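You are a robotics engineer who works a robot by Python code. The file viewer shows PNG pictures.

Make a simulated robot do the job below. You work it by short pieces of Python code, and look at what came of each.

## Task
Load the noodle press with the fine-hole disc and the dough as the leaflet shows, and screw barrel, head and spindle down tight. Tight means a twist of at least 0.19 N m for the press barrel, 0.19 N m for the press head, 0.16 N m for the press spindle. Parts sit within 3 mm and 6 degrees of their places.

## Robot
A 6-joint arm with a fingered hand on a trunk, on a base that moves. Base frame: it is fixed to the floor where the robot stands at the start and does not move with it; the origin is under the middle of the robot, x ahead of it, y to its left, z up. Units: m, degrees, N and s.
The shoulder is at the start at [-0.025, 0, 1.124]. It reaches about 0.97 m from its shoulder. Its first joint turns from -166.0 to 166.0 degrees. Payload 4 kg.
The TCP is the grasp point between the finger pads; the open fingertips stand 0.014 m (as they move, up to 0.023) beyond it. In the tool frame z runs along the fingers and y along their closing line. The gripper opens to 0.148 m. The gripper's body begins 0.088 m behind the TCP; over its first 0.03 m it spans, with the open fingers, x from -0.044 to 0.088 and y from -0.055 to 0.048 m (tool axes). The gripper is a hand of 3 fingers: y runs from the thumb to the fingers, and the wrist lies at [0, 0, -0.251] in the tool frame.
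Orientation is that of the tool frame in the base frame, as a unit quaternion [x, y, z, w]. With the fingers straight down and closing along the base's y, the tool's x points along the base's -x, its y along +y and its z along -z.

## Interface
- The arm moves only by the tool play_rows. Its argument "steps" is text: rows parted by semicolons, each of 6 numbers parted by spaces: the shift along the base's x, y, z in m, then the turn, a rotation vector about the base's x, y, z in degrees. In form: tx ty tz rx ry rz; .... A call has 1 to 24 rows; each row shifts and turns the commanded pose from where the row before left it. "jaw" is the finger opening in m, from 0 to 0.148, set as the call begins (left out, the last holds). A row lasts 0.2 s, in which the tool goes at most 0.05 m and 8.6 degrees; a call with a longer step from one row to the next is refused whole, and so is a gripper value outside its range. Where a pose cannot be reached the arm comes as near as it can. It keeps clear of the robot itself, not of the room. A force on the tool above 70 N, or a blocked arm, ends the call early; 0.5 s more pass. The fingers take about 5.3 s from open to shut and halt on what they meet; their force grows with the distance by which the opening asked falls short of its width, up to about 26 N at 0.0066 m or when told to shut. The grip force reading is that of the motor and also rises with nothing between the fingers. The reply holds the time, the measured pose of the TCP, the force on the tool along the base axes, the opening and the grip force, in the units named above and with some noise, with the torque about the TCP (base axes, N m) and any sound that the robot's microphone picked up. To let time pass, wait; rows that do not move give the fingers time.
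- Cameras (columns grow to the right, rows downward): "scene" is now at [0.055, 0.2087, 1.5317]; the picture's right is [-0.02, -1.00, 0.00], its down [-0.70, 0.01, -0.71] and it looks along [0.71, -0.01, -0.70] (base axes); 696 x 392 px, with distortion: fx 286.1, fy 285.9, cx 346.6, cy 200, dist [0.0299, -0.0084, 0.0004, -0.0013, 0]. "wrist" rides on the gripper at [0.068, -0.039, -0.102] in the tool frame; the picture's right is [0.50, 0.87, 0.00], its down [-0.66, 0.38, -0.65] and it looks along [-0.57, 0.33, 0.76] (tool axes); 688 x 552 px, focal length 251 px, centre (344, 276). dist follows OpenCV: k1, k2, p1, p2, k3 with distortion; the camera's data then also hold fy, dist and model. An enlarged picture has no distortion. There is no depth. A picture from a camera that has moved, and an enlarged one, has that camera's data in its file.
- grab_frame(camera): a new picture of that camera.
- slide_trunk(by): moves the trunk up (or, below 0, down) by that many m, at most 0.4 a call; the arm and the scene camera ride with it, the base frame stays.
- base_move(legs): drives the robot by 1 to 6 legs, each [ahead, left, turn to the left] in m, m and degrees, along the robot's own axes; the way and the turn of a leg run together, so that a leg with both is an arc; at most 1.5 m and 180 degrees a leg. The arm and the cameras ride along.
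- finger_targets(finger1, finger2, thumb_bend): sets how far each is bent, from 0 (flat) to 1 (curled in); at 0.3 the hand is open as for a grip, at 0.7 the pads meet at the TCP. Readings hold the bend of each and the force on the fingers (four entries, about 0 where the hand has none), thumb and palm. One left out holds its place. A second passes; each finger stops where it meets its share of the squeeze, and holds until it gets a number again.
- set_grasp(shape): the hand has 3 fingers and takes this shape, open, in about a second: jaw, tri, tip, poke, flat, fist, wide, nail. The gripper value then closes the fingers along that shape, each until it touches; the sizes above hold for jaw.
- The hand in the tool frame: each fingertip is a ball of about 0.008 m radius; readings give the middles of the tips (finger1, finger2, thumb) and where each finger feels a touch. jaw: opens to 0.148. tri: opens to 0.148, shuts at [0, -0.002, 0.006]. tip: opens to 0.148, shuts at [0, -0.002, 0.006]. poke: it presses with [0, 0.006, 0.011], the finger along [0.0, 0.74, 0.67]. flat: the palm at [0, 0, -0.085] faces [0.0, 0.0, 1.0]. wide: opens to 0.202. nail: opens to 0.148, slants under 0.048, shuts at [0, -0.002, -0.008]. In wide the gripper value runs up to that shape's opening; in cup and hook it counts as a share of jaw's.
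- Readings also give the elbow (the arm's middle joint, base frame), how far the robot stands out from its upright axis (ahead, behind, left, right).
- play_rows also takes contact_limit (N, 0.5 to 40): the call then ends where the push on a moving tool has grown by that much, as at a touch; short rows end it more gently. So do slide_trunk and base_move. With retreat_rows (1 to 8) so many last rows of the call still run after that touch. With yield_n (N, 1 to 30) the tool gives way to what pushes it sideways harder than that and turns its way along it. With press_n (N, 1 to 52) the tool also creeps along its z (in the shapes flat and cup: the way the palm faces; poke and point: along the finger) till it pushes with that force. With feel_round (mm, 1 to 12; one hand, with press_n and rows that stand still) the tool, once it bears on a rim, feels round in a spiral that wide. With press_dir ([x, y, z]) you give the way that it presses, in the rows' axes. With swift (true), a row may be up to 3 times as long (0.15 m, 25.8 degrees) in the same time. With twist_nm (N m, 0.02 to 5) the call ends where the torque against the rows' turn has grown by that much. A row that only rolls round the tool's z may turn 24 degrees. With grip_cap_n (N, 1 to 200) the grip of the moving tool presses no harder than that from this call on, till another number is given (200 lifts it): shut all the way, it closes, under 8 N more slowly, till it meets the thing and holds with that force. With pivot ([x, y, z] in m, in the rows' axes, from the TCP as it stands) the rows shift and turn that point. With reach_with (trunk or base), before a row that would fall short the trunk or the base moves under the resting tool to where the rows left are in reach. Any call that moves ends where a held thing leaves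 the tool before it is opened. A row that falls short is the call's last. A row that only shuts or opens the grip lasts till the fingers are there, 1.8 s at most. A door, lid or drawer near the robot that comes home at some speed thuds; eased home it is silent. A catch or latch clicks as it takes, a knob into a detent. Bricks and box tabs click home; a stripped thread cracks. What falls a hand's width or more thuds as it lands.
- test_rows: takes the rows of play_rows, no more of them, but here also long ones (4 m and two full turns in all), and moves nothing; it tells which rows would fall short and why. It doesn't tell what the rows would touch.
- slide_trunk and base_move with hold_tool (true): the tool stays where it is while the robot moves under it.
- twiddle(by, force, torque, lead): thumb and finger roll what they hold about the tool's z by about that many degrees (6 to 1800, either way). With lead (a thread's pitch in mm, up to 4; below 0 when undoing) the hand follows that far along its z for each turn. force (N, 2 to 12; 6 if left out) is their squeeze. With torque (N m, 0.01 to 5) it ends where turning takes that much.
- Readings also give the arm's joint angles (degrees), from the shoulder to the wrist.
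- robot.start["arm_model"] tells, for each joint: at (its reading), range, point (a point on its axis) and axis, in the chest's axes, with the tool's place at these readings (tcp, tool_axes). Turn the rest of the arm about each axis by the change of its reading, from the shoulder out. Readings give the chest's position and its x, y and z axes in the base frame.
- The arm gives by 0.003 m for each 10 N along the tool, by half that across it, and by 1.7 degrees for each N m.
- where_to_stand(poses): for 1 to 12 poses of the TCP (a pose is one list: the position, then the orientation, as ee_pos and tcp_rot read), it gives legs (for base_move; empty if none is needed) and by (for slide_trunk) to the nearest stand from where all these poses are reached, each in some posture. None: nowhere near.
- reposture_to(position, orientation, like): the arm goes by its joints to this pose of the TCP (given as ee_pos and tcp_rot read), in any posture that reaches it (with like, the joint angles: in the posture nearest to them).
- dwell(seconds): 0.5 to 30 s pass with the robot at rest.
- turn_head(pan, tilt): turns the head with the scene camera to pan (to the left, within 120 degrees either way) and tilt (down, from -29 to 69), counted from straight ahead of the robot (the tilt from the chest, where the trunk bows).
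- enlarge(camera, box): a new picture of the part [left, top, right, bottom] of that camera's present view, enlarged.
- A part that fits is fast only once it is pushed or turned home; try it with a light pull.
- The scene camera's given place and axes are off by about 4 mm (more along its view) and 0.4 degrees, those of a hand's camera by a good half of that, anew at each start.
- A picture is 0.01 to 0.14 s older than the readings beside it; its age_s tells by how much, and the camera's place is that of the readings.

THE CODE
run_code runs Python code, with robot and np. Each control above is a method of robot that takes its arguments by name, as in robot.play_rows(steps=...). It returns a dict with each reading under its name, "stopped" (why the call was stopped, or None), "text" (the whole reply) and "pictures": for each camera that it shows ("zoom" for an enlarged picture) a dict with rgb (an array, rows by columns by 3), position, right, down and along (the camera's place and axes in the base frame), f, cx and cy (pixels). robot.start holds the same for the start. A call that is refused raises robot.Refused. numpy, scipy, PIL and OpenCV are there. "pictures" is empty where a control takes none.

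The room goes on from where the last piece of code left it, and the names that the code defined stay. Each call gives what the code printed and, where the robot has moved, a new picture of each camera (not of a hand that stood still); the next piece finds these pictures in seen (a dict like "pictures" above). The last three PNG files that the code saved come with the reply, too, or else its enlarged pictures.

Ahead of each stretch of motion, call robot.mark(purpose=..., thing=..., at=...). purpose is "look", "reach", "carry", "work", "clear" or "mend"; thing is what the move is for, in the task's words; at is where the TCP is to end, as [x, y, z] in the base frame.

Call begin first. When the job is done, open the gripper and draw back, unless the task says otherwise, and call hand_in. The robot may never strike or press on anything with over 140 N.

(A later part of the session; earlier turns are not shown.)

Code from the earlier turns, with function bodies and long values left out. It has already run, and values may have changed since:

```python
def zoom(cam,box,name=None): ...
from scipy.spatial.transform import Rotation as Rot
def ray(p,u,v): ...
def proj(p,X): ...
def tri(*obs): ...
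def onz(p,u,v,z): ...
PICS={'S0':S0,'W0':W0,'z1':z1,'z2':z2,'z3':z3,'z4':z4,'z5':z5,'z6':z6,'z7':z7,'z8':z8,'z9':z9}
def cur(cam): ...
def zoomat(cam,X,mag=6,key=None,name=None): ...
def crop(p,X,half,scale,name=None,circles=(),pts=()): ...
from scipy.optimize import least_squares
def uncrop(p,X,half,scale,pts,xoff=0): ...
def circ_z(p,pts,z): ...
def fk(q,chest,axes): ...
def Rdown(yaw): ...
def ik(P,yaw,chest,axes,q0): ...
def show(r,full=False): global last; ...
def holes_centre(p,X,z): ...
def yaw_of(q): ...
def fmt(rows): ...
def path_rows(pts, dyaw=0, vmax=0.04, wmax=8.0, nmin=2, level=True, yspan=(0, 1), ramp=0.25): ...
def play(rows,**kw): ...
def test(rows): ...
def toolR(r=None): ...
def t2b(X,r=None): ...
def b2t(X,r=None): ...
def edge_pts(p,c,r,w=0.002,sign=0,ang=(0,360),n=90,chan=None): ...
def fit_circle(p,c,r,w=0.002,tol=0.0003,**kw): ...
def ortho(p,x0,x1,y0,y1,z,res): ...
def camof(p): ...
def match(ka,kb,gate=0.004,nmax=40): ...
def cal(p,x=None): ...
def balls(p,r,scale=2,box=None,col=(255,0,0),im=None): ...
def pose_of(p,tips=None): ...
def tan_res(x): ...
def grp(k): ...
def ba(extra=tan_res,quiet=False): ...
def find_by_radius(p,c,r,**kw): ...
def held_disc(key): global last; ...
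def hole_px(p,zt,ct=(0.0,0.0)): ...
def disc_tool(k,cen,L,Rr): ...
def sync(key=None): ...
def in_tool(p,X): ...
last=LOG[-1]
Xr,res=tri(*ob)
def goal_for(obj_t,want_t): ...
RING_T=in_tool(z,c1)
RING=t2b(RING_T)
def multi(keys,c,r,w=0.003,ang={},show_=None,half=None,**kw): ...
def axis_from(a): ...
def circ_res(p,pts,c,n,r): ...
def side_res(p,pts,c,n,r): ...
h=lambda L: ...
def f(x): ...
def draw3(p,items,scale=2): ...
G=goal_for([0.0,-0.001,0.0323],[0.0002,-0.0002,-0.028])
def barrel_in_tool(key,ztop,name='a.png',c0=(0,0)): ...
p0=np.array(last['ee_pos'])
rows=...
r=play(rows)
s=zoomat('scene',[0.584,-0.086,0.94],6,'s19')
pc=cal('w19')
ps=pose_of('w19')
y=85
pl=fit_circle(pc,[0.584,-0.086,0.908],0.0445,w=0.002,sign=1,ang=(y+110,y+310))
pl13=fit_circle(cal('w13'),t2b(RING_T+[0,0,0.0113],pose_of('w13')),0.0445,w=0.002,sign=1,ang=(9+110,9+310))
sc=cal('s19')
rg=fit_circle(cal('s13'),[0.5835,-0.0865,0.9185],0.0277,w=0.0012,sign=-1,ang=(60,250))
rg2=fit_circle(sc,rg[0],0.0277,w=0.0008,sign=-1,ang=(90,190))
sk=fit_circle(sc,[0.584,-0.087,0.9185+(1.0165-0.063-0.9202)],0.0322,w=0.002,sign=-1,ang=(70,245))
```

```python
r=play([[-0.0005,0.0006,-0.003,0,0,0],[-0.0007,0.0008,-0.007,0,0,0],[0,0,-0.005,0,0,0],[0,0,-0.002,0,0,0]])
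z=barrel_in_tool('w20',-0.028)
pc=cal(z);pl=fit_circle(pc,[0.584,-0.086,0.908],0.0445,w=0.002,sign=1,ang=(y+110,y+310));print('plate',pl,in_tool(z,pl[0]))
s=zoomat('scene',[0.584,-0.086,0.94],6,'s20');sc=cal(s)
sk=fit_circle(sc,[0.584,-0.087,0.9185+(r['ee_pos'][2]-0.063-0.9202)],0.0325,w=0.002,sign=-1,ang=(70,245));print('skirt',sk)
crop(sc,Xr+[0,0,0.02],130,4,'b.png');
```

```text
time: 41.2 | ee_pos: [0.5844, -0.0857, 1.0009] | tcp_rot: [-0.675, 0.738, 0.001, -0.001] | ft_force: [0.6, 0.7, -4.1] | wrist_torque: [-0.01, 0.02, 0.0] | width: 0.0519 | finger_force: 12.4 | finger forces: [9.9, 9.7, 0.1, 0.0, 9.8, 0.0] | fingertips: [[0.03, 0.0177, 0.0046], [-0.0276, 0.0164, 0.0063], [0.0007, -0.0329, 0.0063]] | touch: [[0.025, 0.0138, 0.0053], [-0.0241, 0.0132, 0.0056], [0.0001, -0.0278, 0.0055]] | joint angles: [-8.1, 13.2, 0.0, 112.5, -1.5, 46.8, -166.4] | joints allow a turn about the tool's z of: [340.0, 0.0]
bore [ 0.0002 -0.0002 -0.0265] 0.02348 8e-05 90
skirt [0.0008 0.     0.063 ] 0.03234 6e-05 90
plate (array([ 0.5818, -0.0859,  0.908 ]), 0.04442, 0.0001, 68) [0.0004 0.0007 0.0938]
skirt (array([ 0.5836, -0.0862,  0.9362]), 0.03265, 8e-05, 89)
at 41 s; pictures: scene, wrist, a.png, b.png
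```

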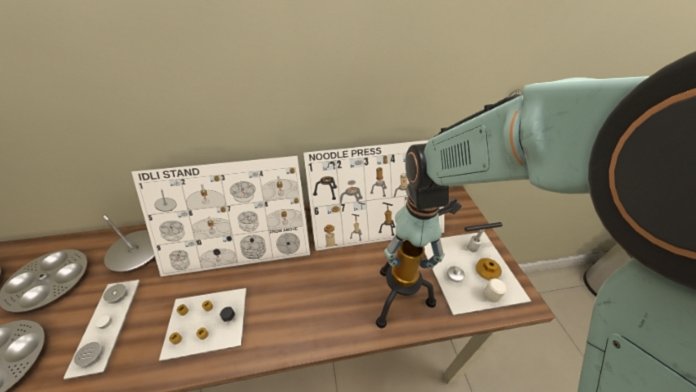

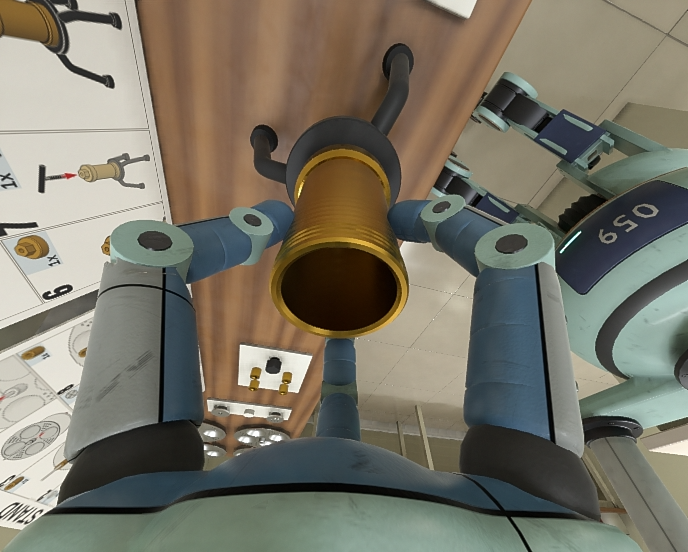

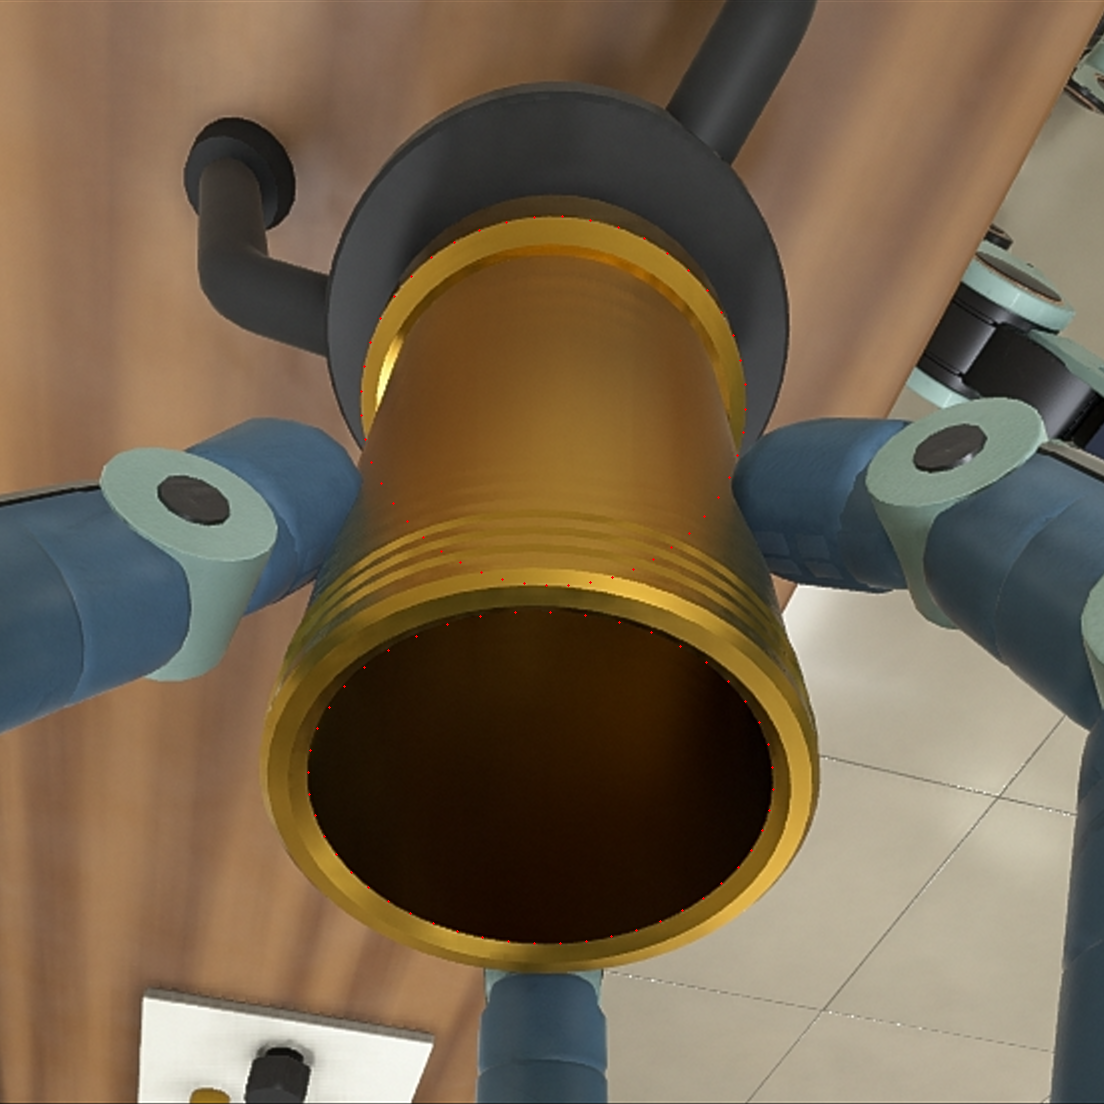

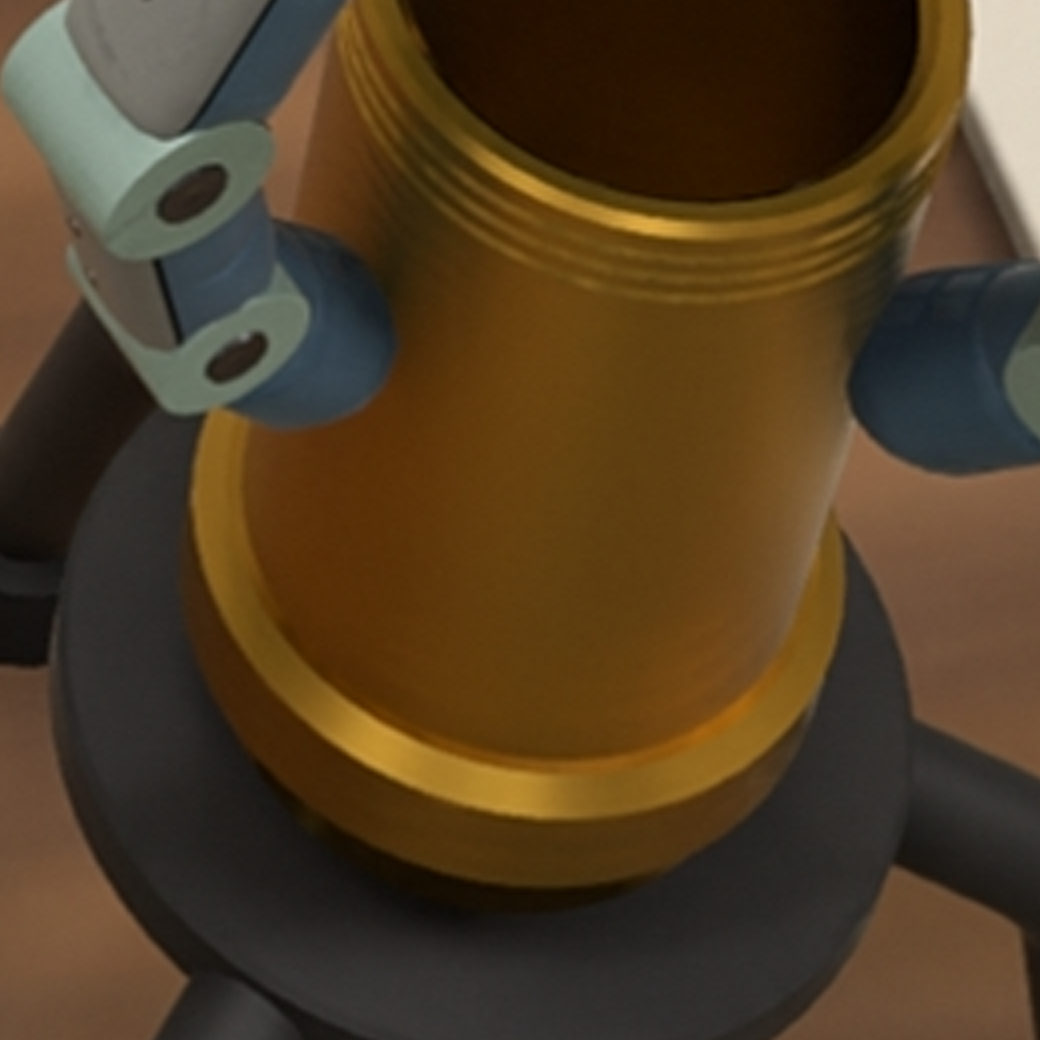

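```python
r=play([[-0.0002,-0.0001,-0.003,0,0,0],[0,0,-0.003,0,0,0]]+[[0,0,-0.0015,0,0,0]]*7,contact_limit=6)
z=barrel_in_tool('w21',-0.028,None)
pc=cal(z);pl=fit_circle(pc,[0.584,-0.086,0.908],0.0445,w=0.002,sign=1,ang=(y+110,y+310));print('plate',pl,in_tool(z,pl[0]))
s=zoomat('scene',[0.584,-0.086,0.92],4,'s21');sc=cal(s)
crop(sc,Xr+[0,0,-0.02],180,2.5,'b.png');
```

```text
time: 43.0 | ee_pos: [0.5847, -0.0861, 0.9941] | tcp_rot: [-0.675, 0.738, 0.0, 0.0] | ft_force: [-0.7, 0.4, -1.2] | wrist_torque: [0.02, 0.02, 0.0] | width: 0.0513 | finger_force: 12.3 | finger forces: [10.2, 9.7, 0.0, 0.1, 9.9, 0.1] | fingertips: [[0.03, 0.0177, 0.0046], [-0.0276, 0.0164, 0.0063], [0.0007, -0.0329, 0.0063]] | touch: [[0.0249, 0.014, 0.0053], [-0.0249, 0.0126, 0.0058], [0.0001, -0.0268, 0.0061]] | joint angles: [-8.0, 13.9, 0.0, 112.9, -1.5, 45.6, -166.5] | joints allow a turn about the tool's z of: [340.0, 0.0] | stopped in row 7: the force on the tool changed by as much as was asked; the commanded pose now lies on the row's line, as far along as the tool got
bore [ 0.      0.0003 -0.0265] 0.02354 5e-05 90
skirt [ 0.0006 -0.      0.063 ] 0.03245 6e-05 90
plate (array([ 0.5821, -0.0854,  0.908 ]), 0.04454, 0.0001, 71) [-0.0003  0.0005  0.0866]
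at 43 s; pictures: scene, wrist, b.png
```

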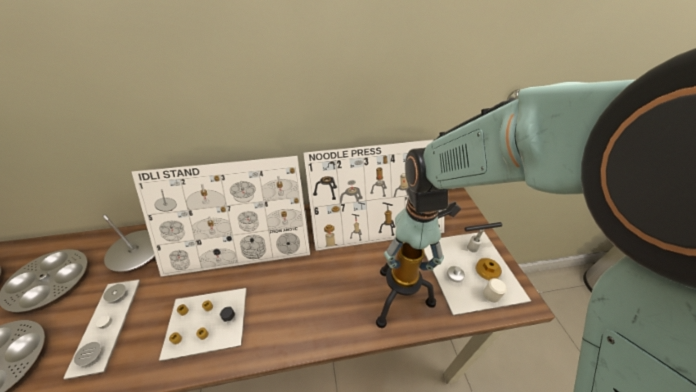

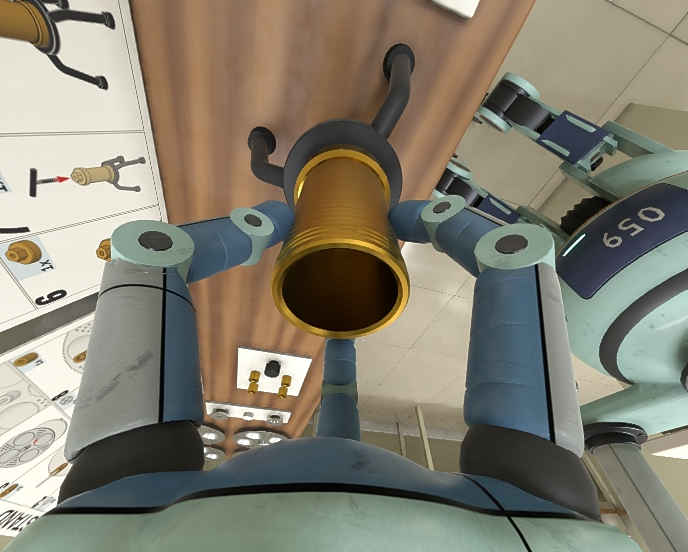

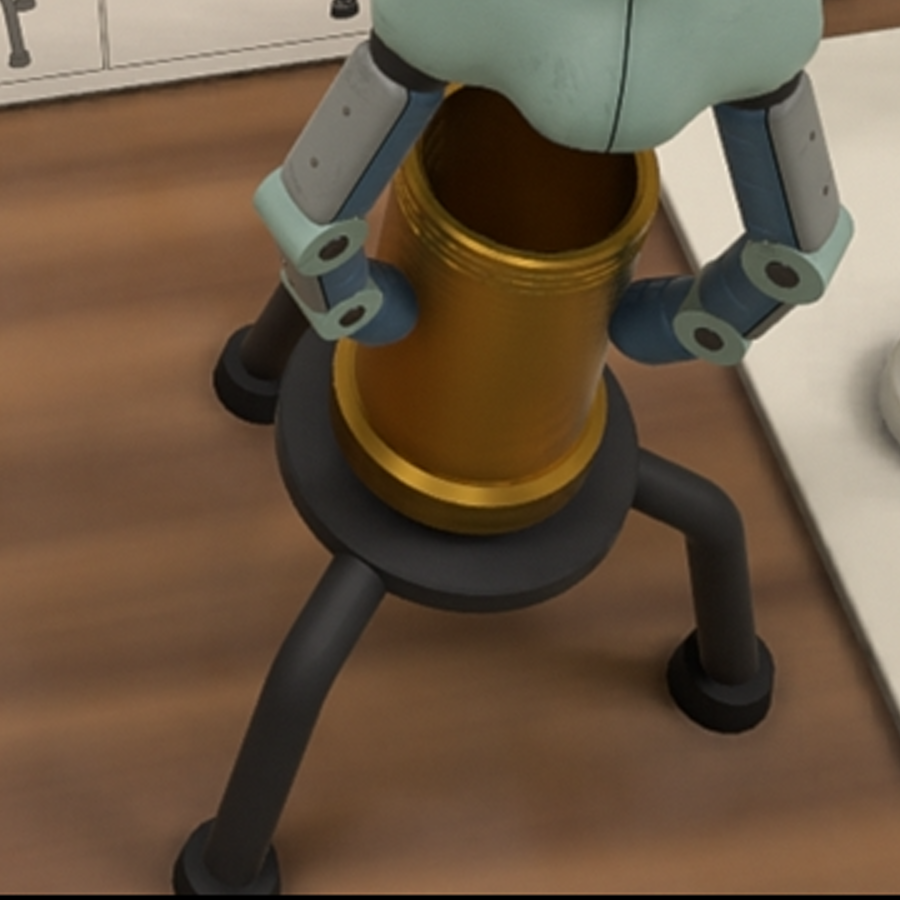

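```python
def roll(degs,dz=0): return [[0,0,dz*abs(d)/360,0,0,-d] for d in degs]
robot.mark(purpose='work',thing='press barrel',at=[0.5847,-0.0861,0.987])
r=play(roll([6,12,18,20,20,20,20,20,20,14]),jaw=0,grip_cap_n=9,press_n=5,twist_nm=0.24)
z=barrel_in_tool('w22',-0.028,'a.png');y=yaw_of(r['tcp_rot'])
pc=cal(z);pl=fit_circle(pc,[0.584,-0.086,0.908],0.0445,w=0.002,sign=1,ang=(y+110,y+310));print('plate',pl,in_tool(z,pl[0]))
s=zoomat('scene',[0.584,-0.086,0.92],4,'s22');sc=cal(s)
crop(sc,Xr+[0,0,-0.02],180,2.5,'b.png');
```

```text
time: 45.5 | ee_pos: [0.5839, -0.0868, 0.9904] | tcp_rot: [0.678, 0.735, -0.003, 0.002] | ft_force: [-0.3, -4.1, -0.1] | wrist_torque: [-0.04, 0.04, 0.08] | width: 0.0536 | finger_force: 9.1 | finger forces: [6.6, 8.1, 0.1, 0.0, 7.9, 0.0] | fingertips: [[0.0285, 0.017, 0.0048], [-0.0282, 0.0154, 0.0062], [-0.0006, -0.0337, 0.0054]] | touch: [[0.0238, 0.0144, 0.0051], [-0.0245, 0.0134, 0.005], [-0.0008, -0.0274, 0.0048]] | joint angles: [-8.2, 14.1, 0.0, 113.0, -2.1, 45.4, 4.5] | joints allow a turn about the tool's z of: [170.0, -170.0]
bore [-0.0015 -0.0002 -0.0265] 0.02365 5e-05 90
skirt [ 0.     -0.0005  0.063 ] 0.03251 4e-05 90
plate (array([ 0.5838, -0.0882,  0.908 ]), 0.0454, 0.00014, 49) [-0.0003  0.0009  0.0844]
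at 46 s; pictures: scene, wrist, a.png, b.png
```

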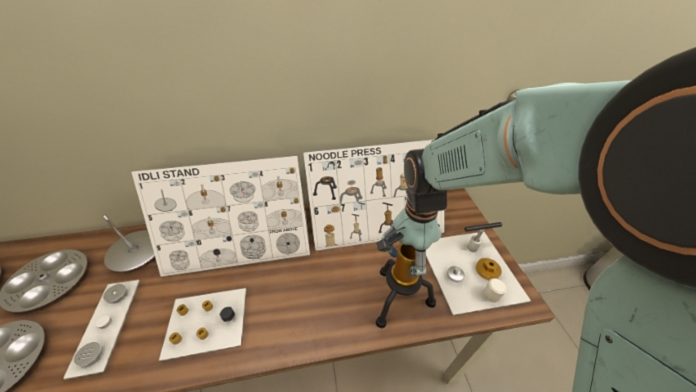

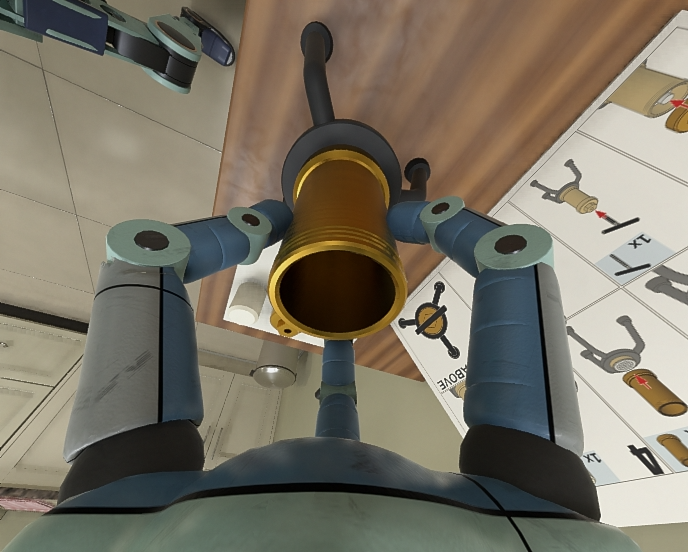

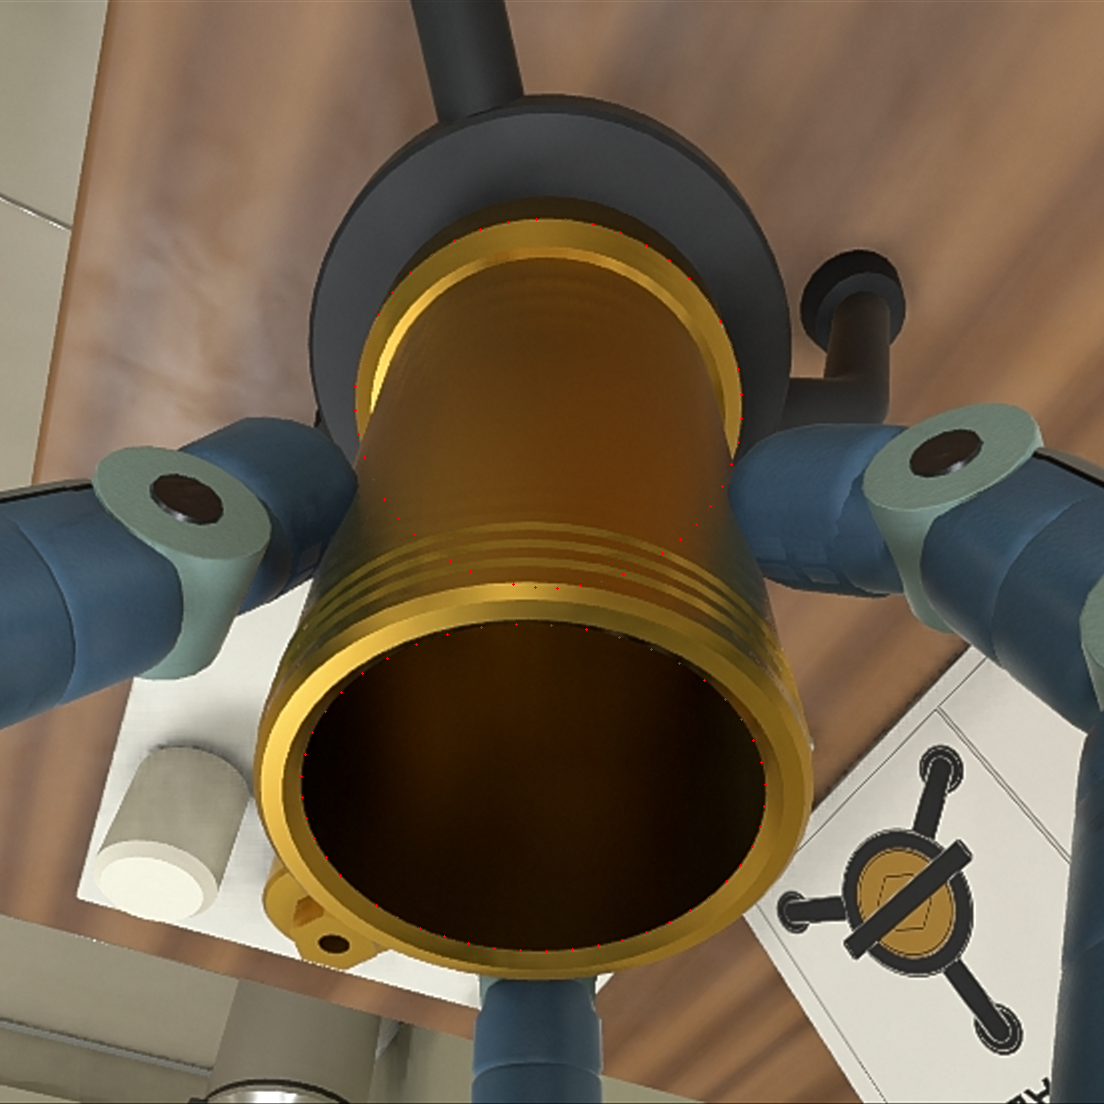

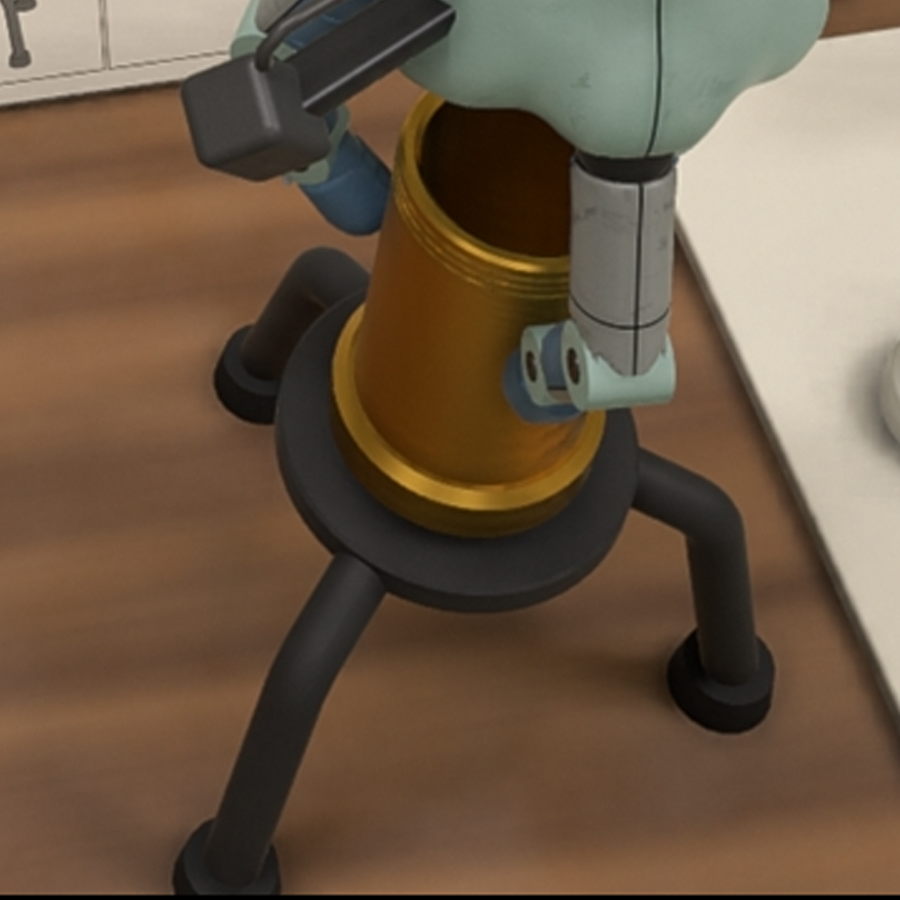

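```python
def tilt_of(r=None):
    r=r or last;y=yaw_of(r['tcp_rot']);return (Rot.from_quat(r['tcp_rot'])*Rdown(y).inv()).as_rotvec(degrees=True)[:2].round(2)
def skirt_z(s):
    sc=cal(s);c,r,sd,n=fit_circle(sc,[0.5837,-0.0867,0.926],0.0325,w=0.003,sign=-1,ang=(90,185),chan=[1,1,0])
    pts=edge_pts(sc,c,r,0.001,-1,(125,175),30,[1,1,0])
    f=lambda z:[np.linalg.norm(onz(sc,u,v,z[0])[:2]-[0.5837,-0.0867])-0.0325 for u,v in pts]
    return round(float(least_squares(f,[0.926],loss='soft_l1',f_scale=1e-4).x[0]),5)
print(skirt_z('s21'),skirt_z('s22'),tilt_of())
PICS['w22_parts']=zoom('wrist',[200,255,315,347])
rows=[[0,-0.0009,0,0,0,-7]]+roll([14,20,20,20,20,20,18,14,8])
r=play(rows,press_n=5,twist_nm=0.22)
z=barrel_in_tool('w23',-0.028,'a.png');y=yaw_of(r['tcp_rot'])
s=zoomat('scene',[0.584,-0.086,0.92],4,'s23');sc=cal(s);print(skirt_z('s23'),tilt_of())
crop(sc,Xr+[0,0,-0.02],180,2.5,'b.png');
```

```text
0.92763 0.92622 [-0.41  0.06]
time: 47.9 | ee_pos: [0.5838, -0.0874, 0.9885] | tcp_rot: [0.838, -0.546, -0.001, 0.0] | ft_force: [-1.5, 0.9, -0.1] | wrist_torque: [-0.03, 0.02, 0.06] | width: 0.0536 | finger_force: 9.1 | finger forces: [7.6, 7.3, 0.1, 0.0, 7.7, 0.0] | fingertips: [[0.0291, 0.0166, 0.0053], [-0.0294, 0.0164, 0.0052], [0.0, -0.0337, 0.0053]] | touch: [[0.0243, 0.0135, 0.0049], [-0.0232, 0.0137, 0.0048], [-0.0001, -0.0276, 0.0043]] | joint angles: [-7.9, 14.2, 0.0, 113.2, -1.4, 45.2, 164.5] | joints allow a turn about the tool's z of: [0.0, -330.0]
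bore [-0.0006  0.     -0.0265] 0.02363 5e-05 90
skirt [ 0.0003 -0.0005  0.063 ] 0.0325 5e-05 90
0.92492 [0.06 0.1 ]
at 48 s; pictures: scene, wrist, a.png, b.png
```

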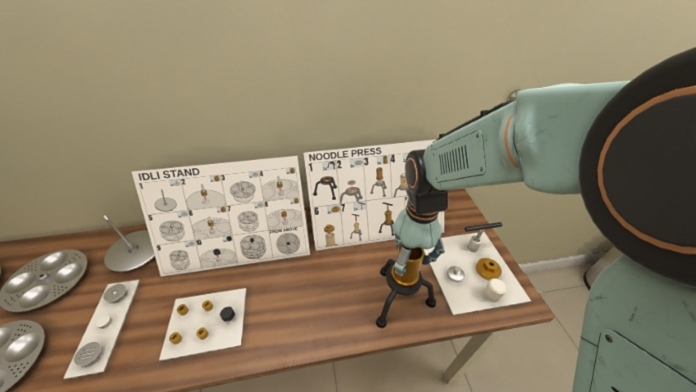

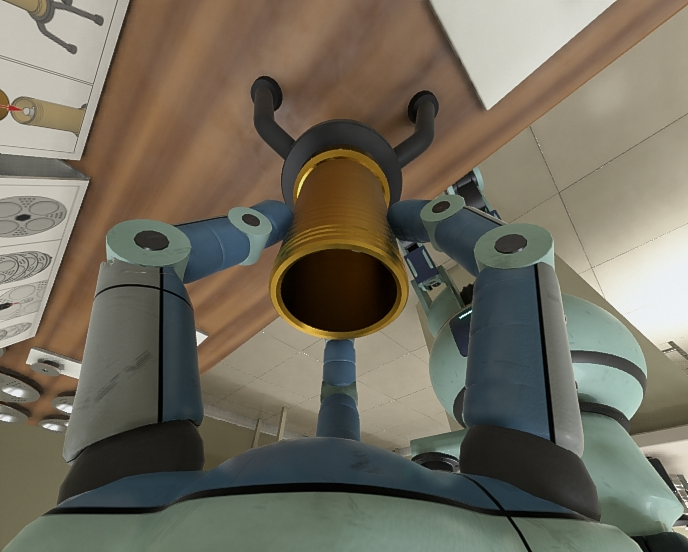

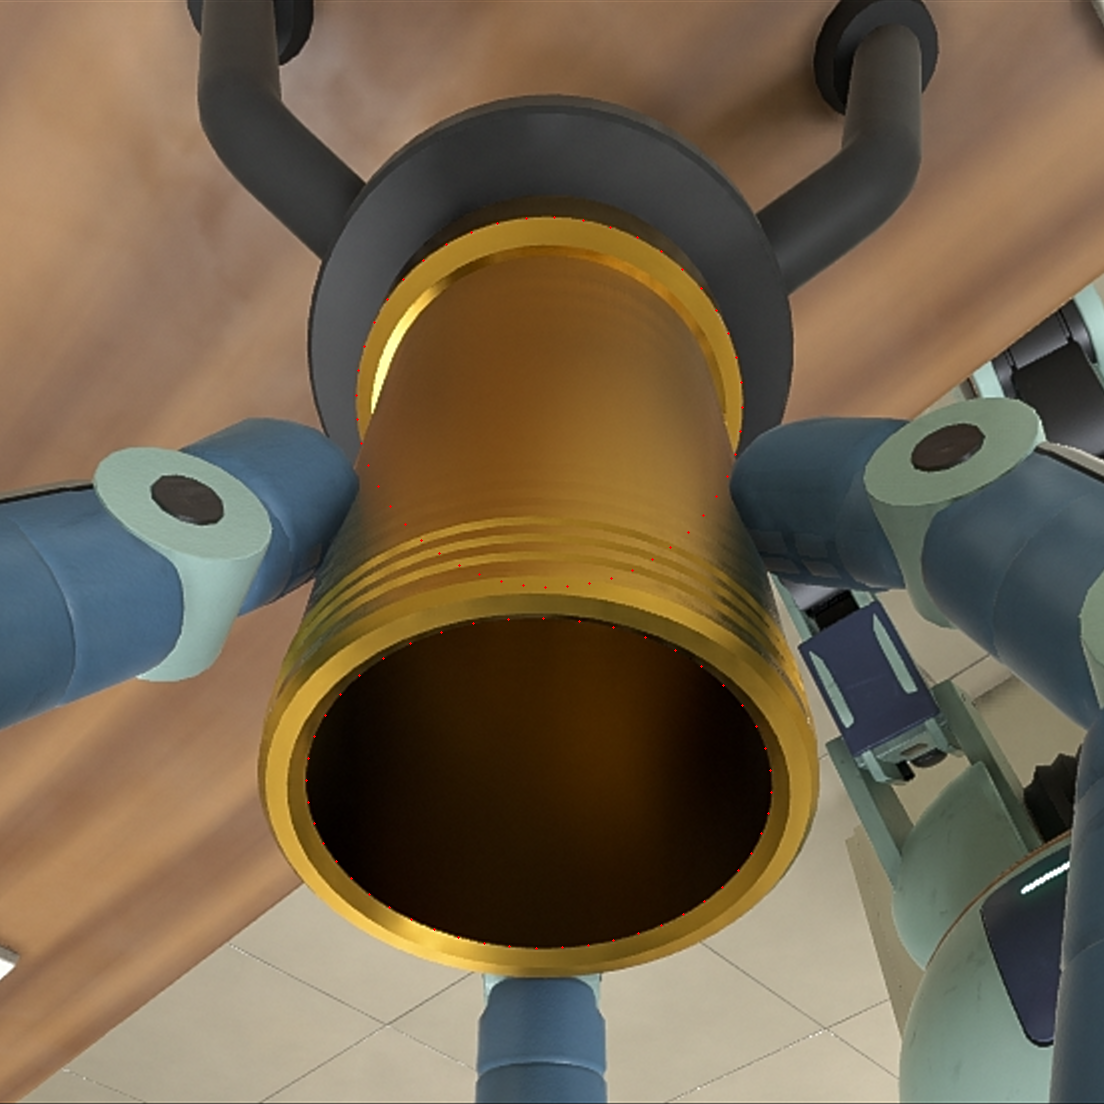

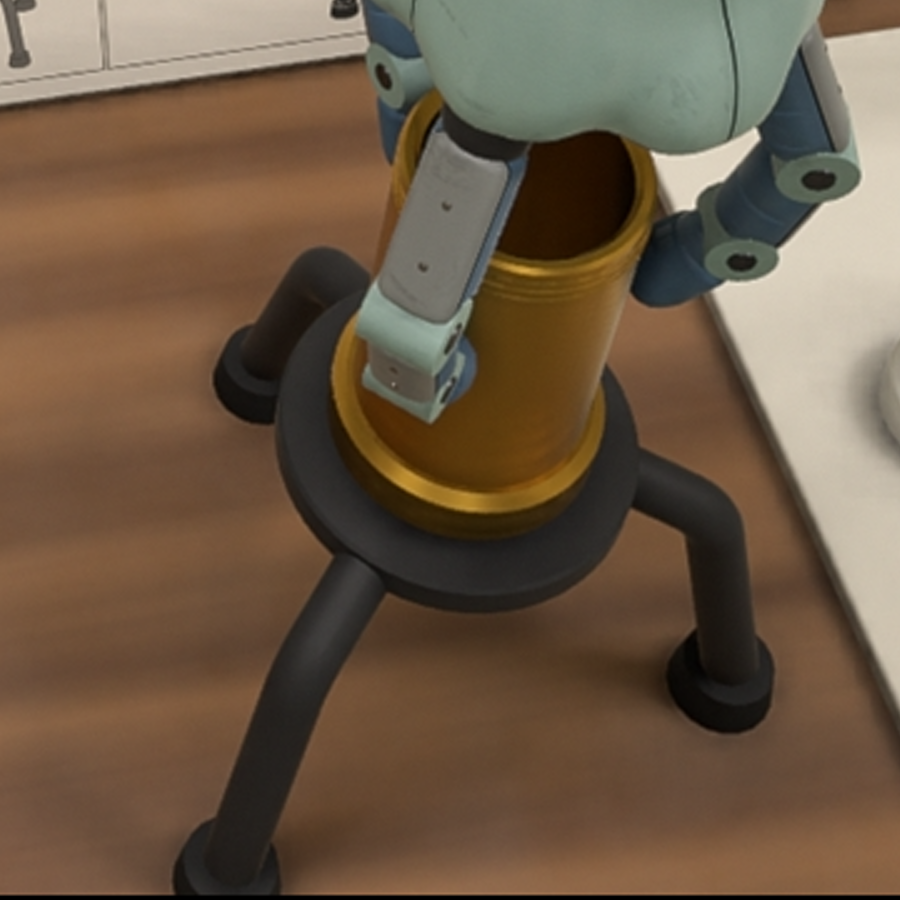

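```python
def stroke(total,vmax=23.5,ramp=(0.4,0.75)):
    # roll steps that sum to total, eased at both ends
    a=abs(total);n=max(0,int(np.ceil(a/vmax-2*sum(ramp))));w=np.array(list(ramp)+[1]*n+list(ramp[::-1]));return list(w/w.sum()*total)
def rewind(jaw,to=-166,shift=(0,0,0)):
    rows=np.array(roll(stroke(to-last['joint angles'][6])),float);rows[:,:3]+=np.array(shift)/len(rows)
    return play([[0]*6]+list(rows),jaw=jaw)
r=rewind(0.066,shift=(0,0,0))
z=barrel_in_tool('w24',-0.028,None)
r=play([[-0.0004,0,0,0,0,0]],jaw=0,grip_cap_n=9)
r=play(roll([7,14]+[18]*8+[14,8]),press_n=5,twist_nm=0.22)
s=zoomat('scene',[0.584,-0.086,0.92],4,'s24');sc=cal(s);print(skirt_z('s24'),tilt_of())
crop(sc,Xr+[0,0,-0.02],180,2.5,'b.png');
```

```text
time: 52.4 | ee_pos: [0.5842, -0.0876, 0.9891] | tcp_rot: [-0.673, 0.74, -0.001, 0.0] | ft_force: [0.4, -0.1, 0.0] | wrist_torque: [0.0, 0.02, -0.01] | width: 0.0676 | finger_force: 0.0 | finger forces: [0.1, 0.0, 0.1, 0.0, 0.0, 0.0] | fingertips: [[0.0356, 0.0213, 0.0058], [-0.0359, 0.0194, 0.0057], [0.0008, -0.0412, 0.0051]] | joint angles: [-7.9, 14.3, 0.0, 113.4, -1.4, 44.5, -166.2] | joints allow a turn about the tool's z of: [340.0, 0.0]
bore [-0.0032  0.0017 -0.0265] 0.02436 5e-05 89
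skirt [-0.0012  0.001   0.063 ] 0.03295 6e-05 90
time: 53.9 | ee_pos: [0.5824, -0.0862, 0.9871] | tcp_rot: [-0.671, 0.741, -0.001, 0.001] | ft_force: [0.9, -0.4, -1.2] | wrist_torque: [0.01, 0.02, -0.03] | width: 0.052 | finger_force: 9.0 | finger forces: [6.9, 7.0, 0.0, 0.0, 7.0, 0.0] | fingertips: [[0.0282, 0.0154, 0.0057], [-0.0291, 0.0164, 0.006], [-0.0006, -0.0334, 0.0056]] | touch: [[0.0237, 0.0145, 0.0063], [-0.0244, 0.0139, 0.0057], [0.0003, -0.0277, 0.0061]] | joint angles: [-7.9, 14.1, 0.0, 113.7, -1.4, 44.3, -165.9] | joints allow a turn about the tool's z of: [340.0, 0.0]
time: 56.6 | ee_pos: [0.5835, -0.0866, 0.9854] | tcp_rot: [0.781, 0.625, -0.001, 0.001] | ft_force: [1.3, 0.4, 5.2] | wrist_torque: [0.02, -0.01, 0.04] | width: 0.0517 | finger_force: 9.0 | finger forces: [8.4, 8.2, 0.0, 0.1, 7.3, 0.0] | fingertips: [[0.0278, 0.0166, 0.0053], [-0.0291, 0.0164, 0.006], [0.0002, -0.0329, 0.0064]] | touch: [[0.0228, 0.0149, 0.0065], [-0.0242, 0.0153, 0.0054], [-0.0007, -0.0279, 0.0058]] | joint angles: [-8.1, 14.7, 0.0, 113.3, -1.8, 44.5, 21.5] | joints allow a turn about the tool's z of: [150.0, -190.0]
0.92318 [-0.16  0.02]
at 57 s; pictures: scene, wrist, b.png
```

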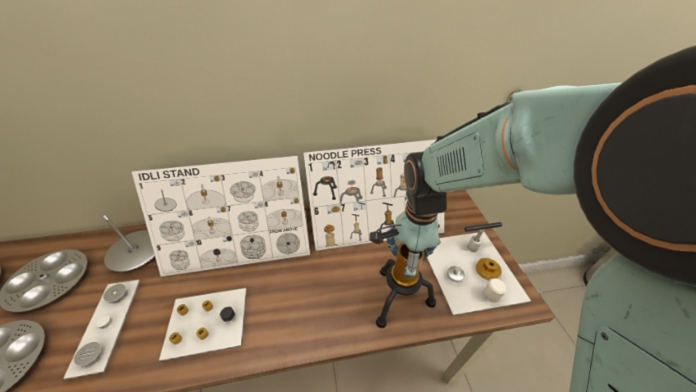

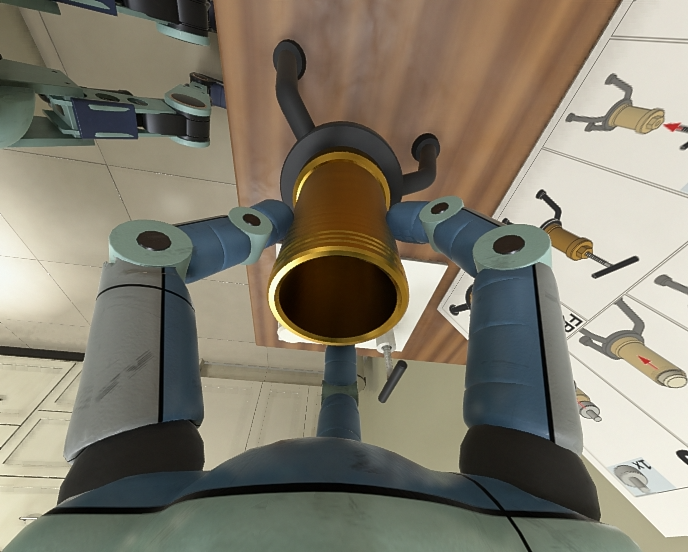

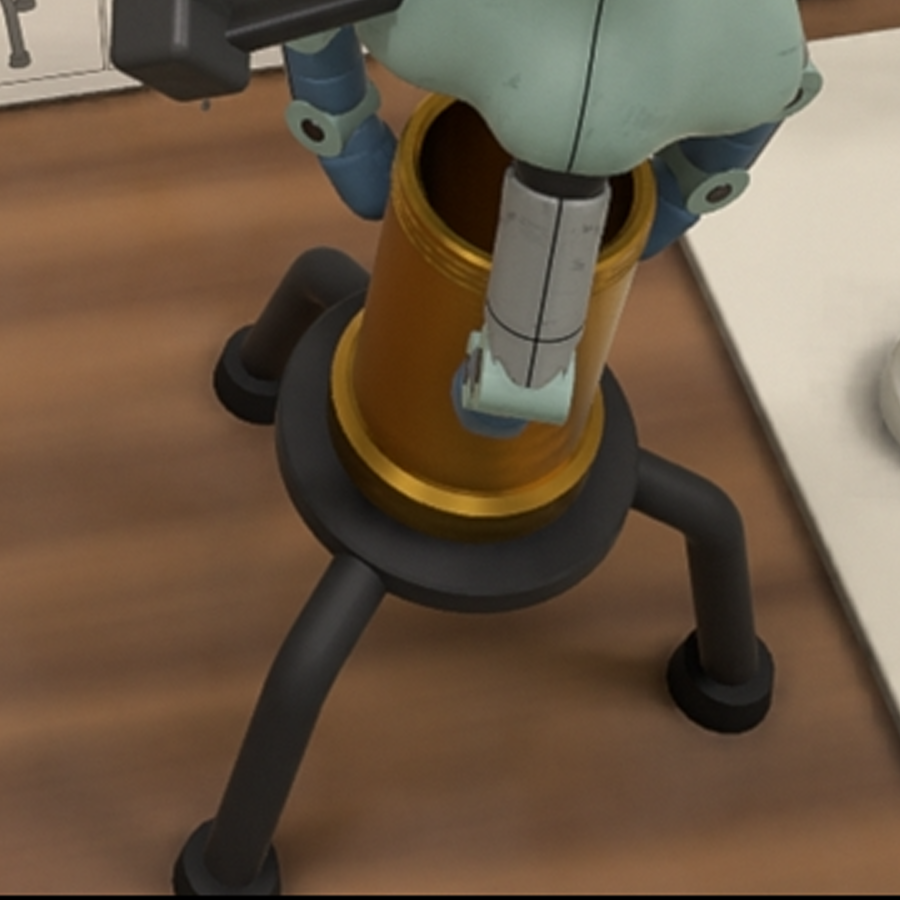

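```python
PICS['w24_sp']=zoom('wrist',[335,315,450,407])
r=play(roll(stroke(166-last['joint angles'][6],13)),press_n=5,twist_nm=0.2)
s=zoomat('scene',[0.584,-0.086,0.92],4,'s25');sc=cal(s);print(skirt_z('s25'),tilt_of())
crop(sc,Xr+[0,0,-0.02],180,2.5,'b.png');
```

```text
time: 59.6 | ee_pos: [0.5832, -0.0879, 0.9839] | tcp_rot: [0.833, -0.553, 0.001, 0.0] | ft_force: [0.0, 0.1, 4.7] | wrist_torque: [-0.01, 0.0, 0.03] | width: 0.0536 | finger_force: 9.2 | finger forces: [8.1, 8.8, 0.0, 0.1, 7.2, 0.0] | fingertips: [[0.0278, 0.0166, 0.0053], [-0.0275, 0.0171, 0.0043], [0.0003, -0.0338, 0.0052]] | touch: [[0.0233, 0.0149, 0.0057], [-0.0245, 0.0146, 0.0046], [-0.0012, -0.0276, 0.0059]] | joint angles: [-7.9, 14.7, 0.0, 113.6, -1.7, 44.1, 165.7] | joints allow a turn about the tool's z of: [0.0, -330.0]
0.92218 [-0.06 -0.1 ]
at 60 s; pictures: scene, wrist, b.png
```

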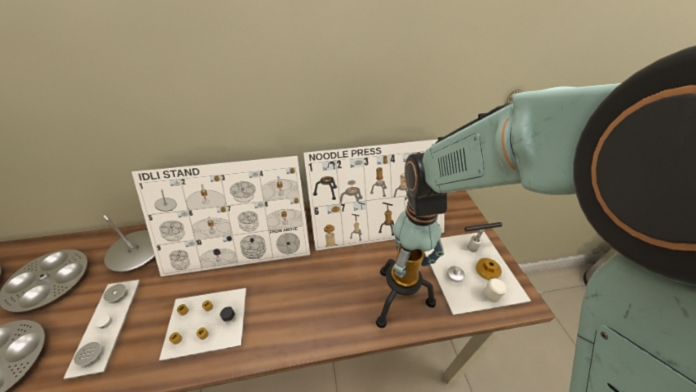

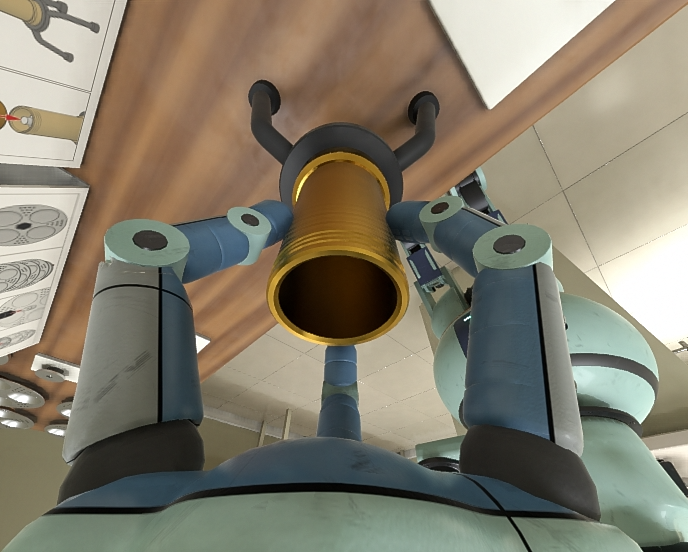

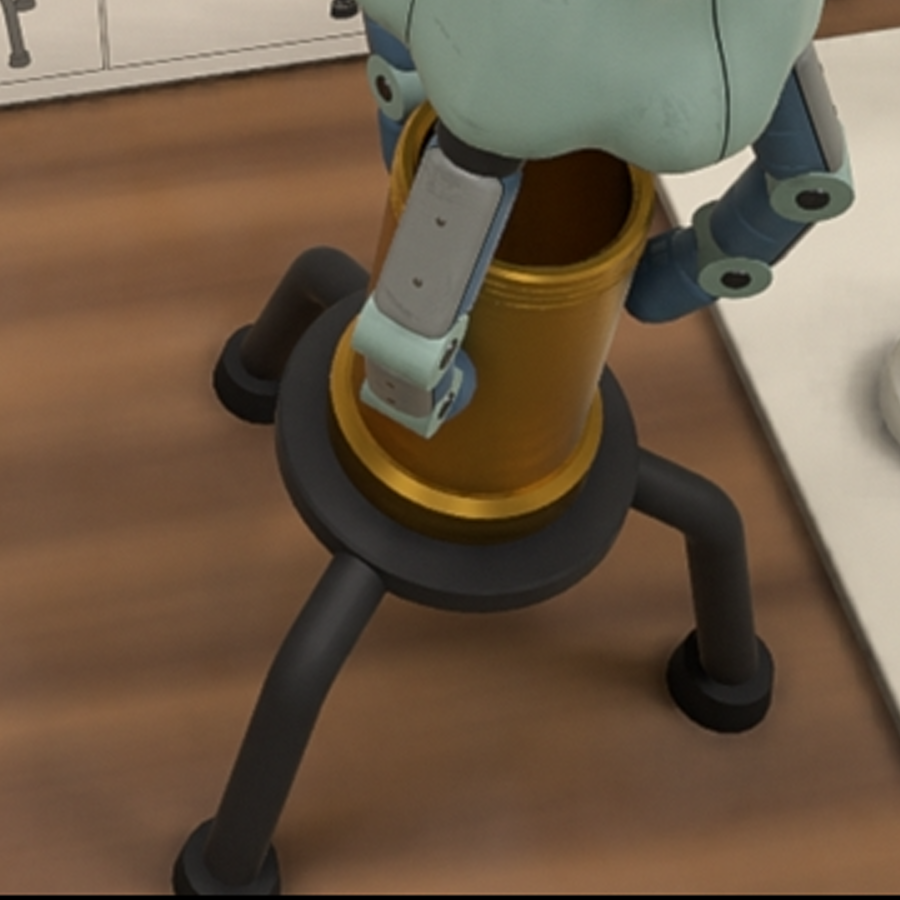

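```python
r=rewind(0.064,to=-50,shift=(0,0.0005,0.002))
r=play([[0,0,0,0,0,0]],jaw=0,grip_cap_n=10)
r=play(roll([4]+[8]*22),press_n=6,twist_nm=0.2)
s=zoomat('scene',[0.584,-0.086,0.92],4,'s26');sc=cal(s);print(skirt_z('s26'),tilt_of())
crop(sc,Xr+[0,0,-0.02],180,2.5,'b.png');
```

```text
time: 63.2 | ee_pos: [0.5832, -0.0863, 0.9844] | tcp_rot: [0.273, 0.962, 0.002, 0.002] | ft_force: [-0.4, -0.3, -0.4] | wrist_torque: [0.01, -0.01, 0.01] | width: 0.0644 | finger_force: 0.1 | finger forces: [0.0, 0.0, 0.1, 0.1, 0.1, 0.0] | fingertips: [[0.034, 0.0195, 0.0059], [-0.0337, 0.0201, 0.0066], [0.0002, -0.0407, 0.0053]] | joint angles: [-7.9, 14.6, 0.0, 113.7, -1.3, 44.0, -50.1] | joints allow a turn about the tool's z of: [220.0, -120.0]
time: 64.5 | ee_pos: [0.5832, -0.0863, 0.9844] | tcp_rot: [0.271, 0.962, 0.002, 0.0] | ft_force: [0.0, 0.4, 0.2] | mean force: [-0.01, -0.15, 0.11] | wrist_torque: [-0.02, 0.0, 0.01] | width: 0.0522 | finger_force: 9.8 | finger forces: [7.9, 8.5, 0.1, 0.0, 7.9, 0.0] | fingertips: [[0.0274, 0.0152, 0.0053], [-0.0293, 0.0167, 0.0059], [0.0004, -0.0341, 0.0046]] | touch: [[0.023, 0.0142, 0.0048], [-0.0242, 0.0139, 0.0057], [-0.0006, -0.0285, 0.005]] | joint angles: [-7.9, 14.6, 0.0, 113.7, -1.3, 44.0, -50.1] | joints allow a turn about the tool's z of: [220.0, -120.0]
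time: 66.7 | ee_pos: [0.584, -0.0853, 0.9854] | tcp_rot: [0.657, 0.754, 0.0, 0.002] | ft_force: [0.9, 0.7, 1.0] | wrist_torque: [0.0, -0.03, 0.14] | width: 0.0523 | finger_force: 9.5 | finger forces: [8.8, 9.6, 0.0, 0.0, 8.5, 0.0] | fingertips: [[0.0274, 0.0152, 0.0053], [-0.0293, 0.0167, 0.0059], [0.0007, -0.0331, 0.0049]] | touch: [[0.023, 0.0138, 0.0048], [-0.0234, 0.0142, 0.0058], [-0.0001, -0.0279, 0.0056]] | joint angles: [-8.1, 14.8, 0.0, 113.5, -1.9, 44.0, 1.0] | joints allow a turn about the tool's z of: [170.0, -170.0] | stopped in row 8: the torque grew by the amount asked; the commanded pose is now the measured one
0.92171 [-0.15 -0.17]
at 67 s; pictures: scene, wrist, b.png
```

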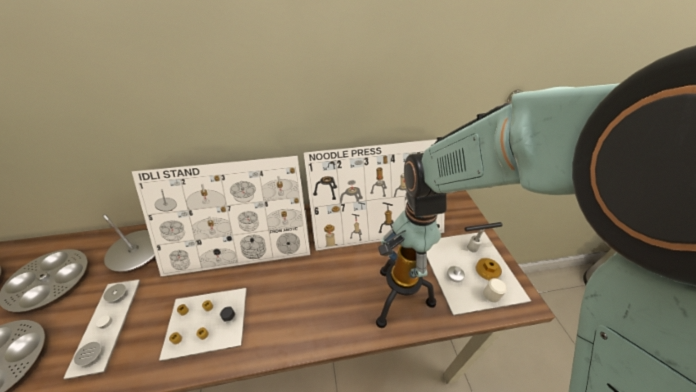

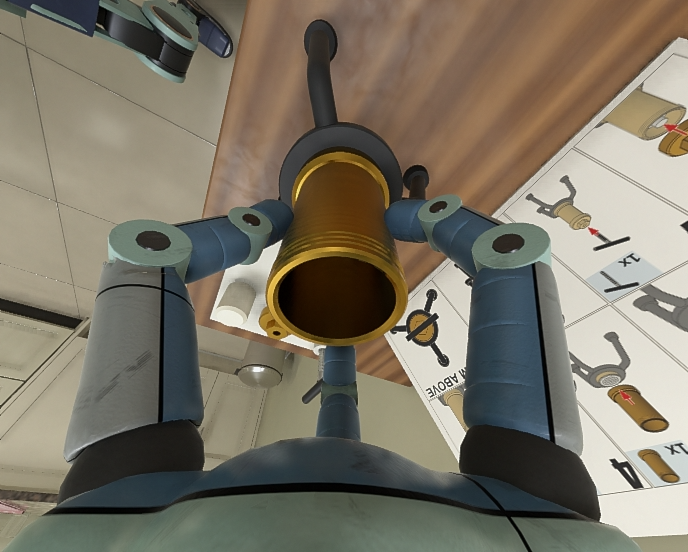

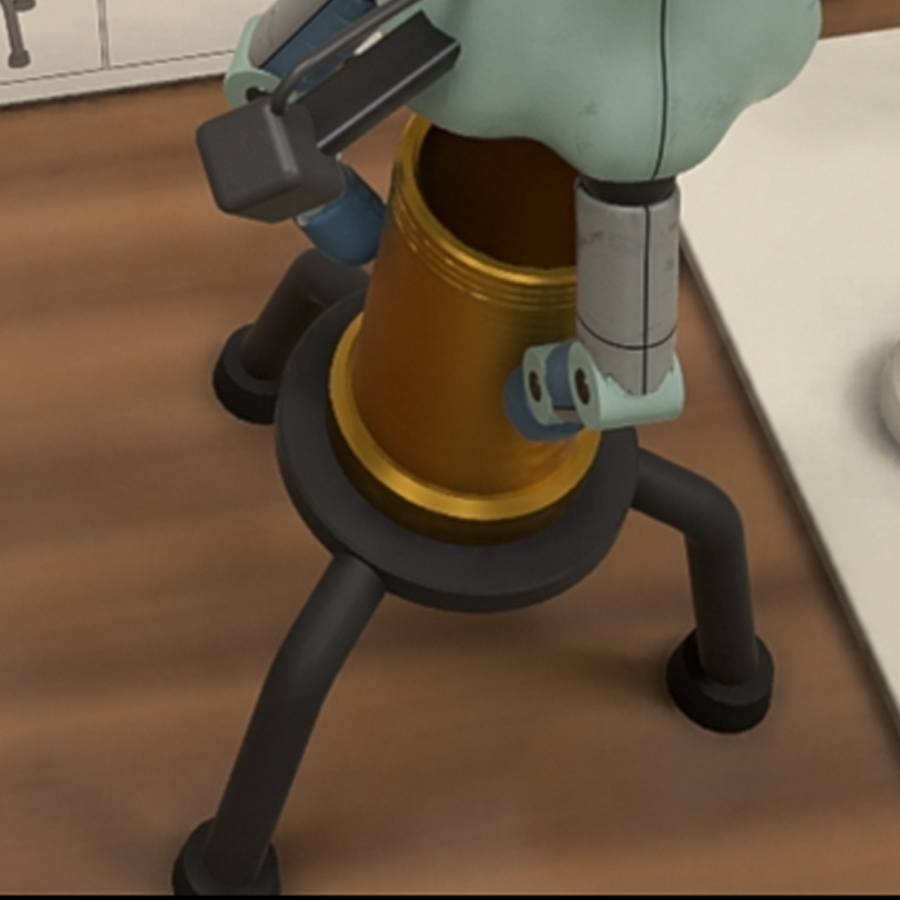

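```python
r=play(roll([1.2,1.2,1.0]),press_n=5,twist_nm=0.2)
print(skirt_z(zoomat('scene',[0.584,-0.086,0.92],4,'s27')))
```

```text
time: 67.6 | ee_pos: [0.5848, -0.0858, 0.983] | tcp_rot: [0.676, 0.737, -0.002, 0.003] | ft_force: [0.0, 0.8, 5.5] | wrist_torque: [0.01, 0.03, 0.31] | width: 0.0528 | finger_force: 10.4 | finger forces: [9.8, 9.6, 0.0, 0.0, 9.2, 0.0] | fingertips: [[0.0288, 0.0155, 0.0048], [-0.0286, 0.0176, 0.0049], [-0.0001, -0.0339, 0.0046]] | touch: [[0.024, 0.0125, 0.0054], [-0.0241, 0.0145, 0.0051], [-0.0005, -0.0283, 0.0051]] | joint angles: [-8.2, 14.9, 0.0, 113.5, -2.0, 44.0, 4.1] | joints allow a turn about the tool's z of: [160.0, -170.0]
0.92163
at 68 s; pictures: scene, wrist, 214_zoom.png
```

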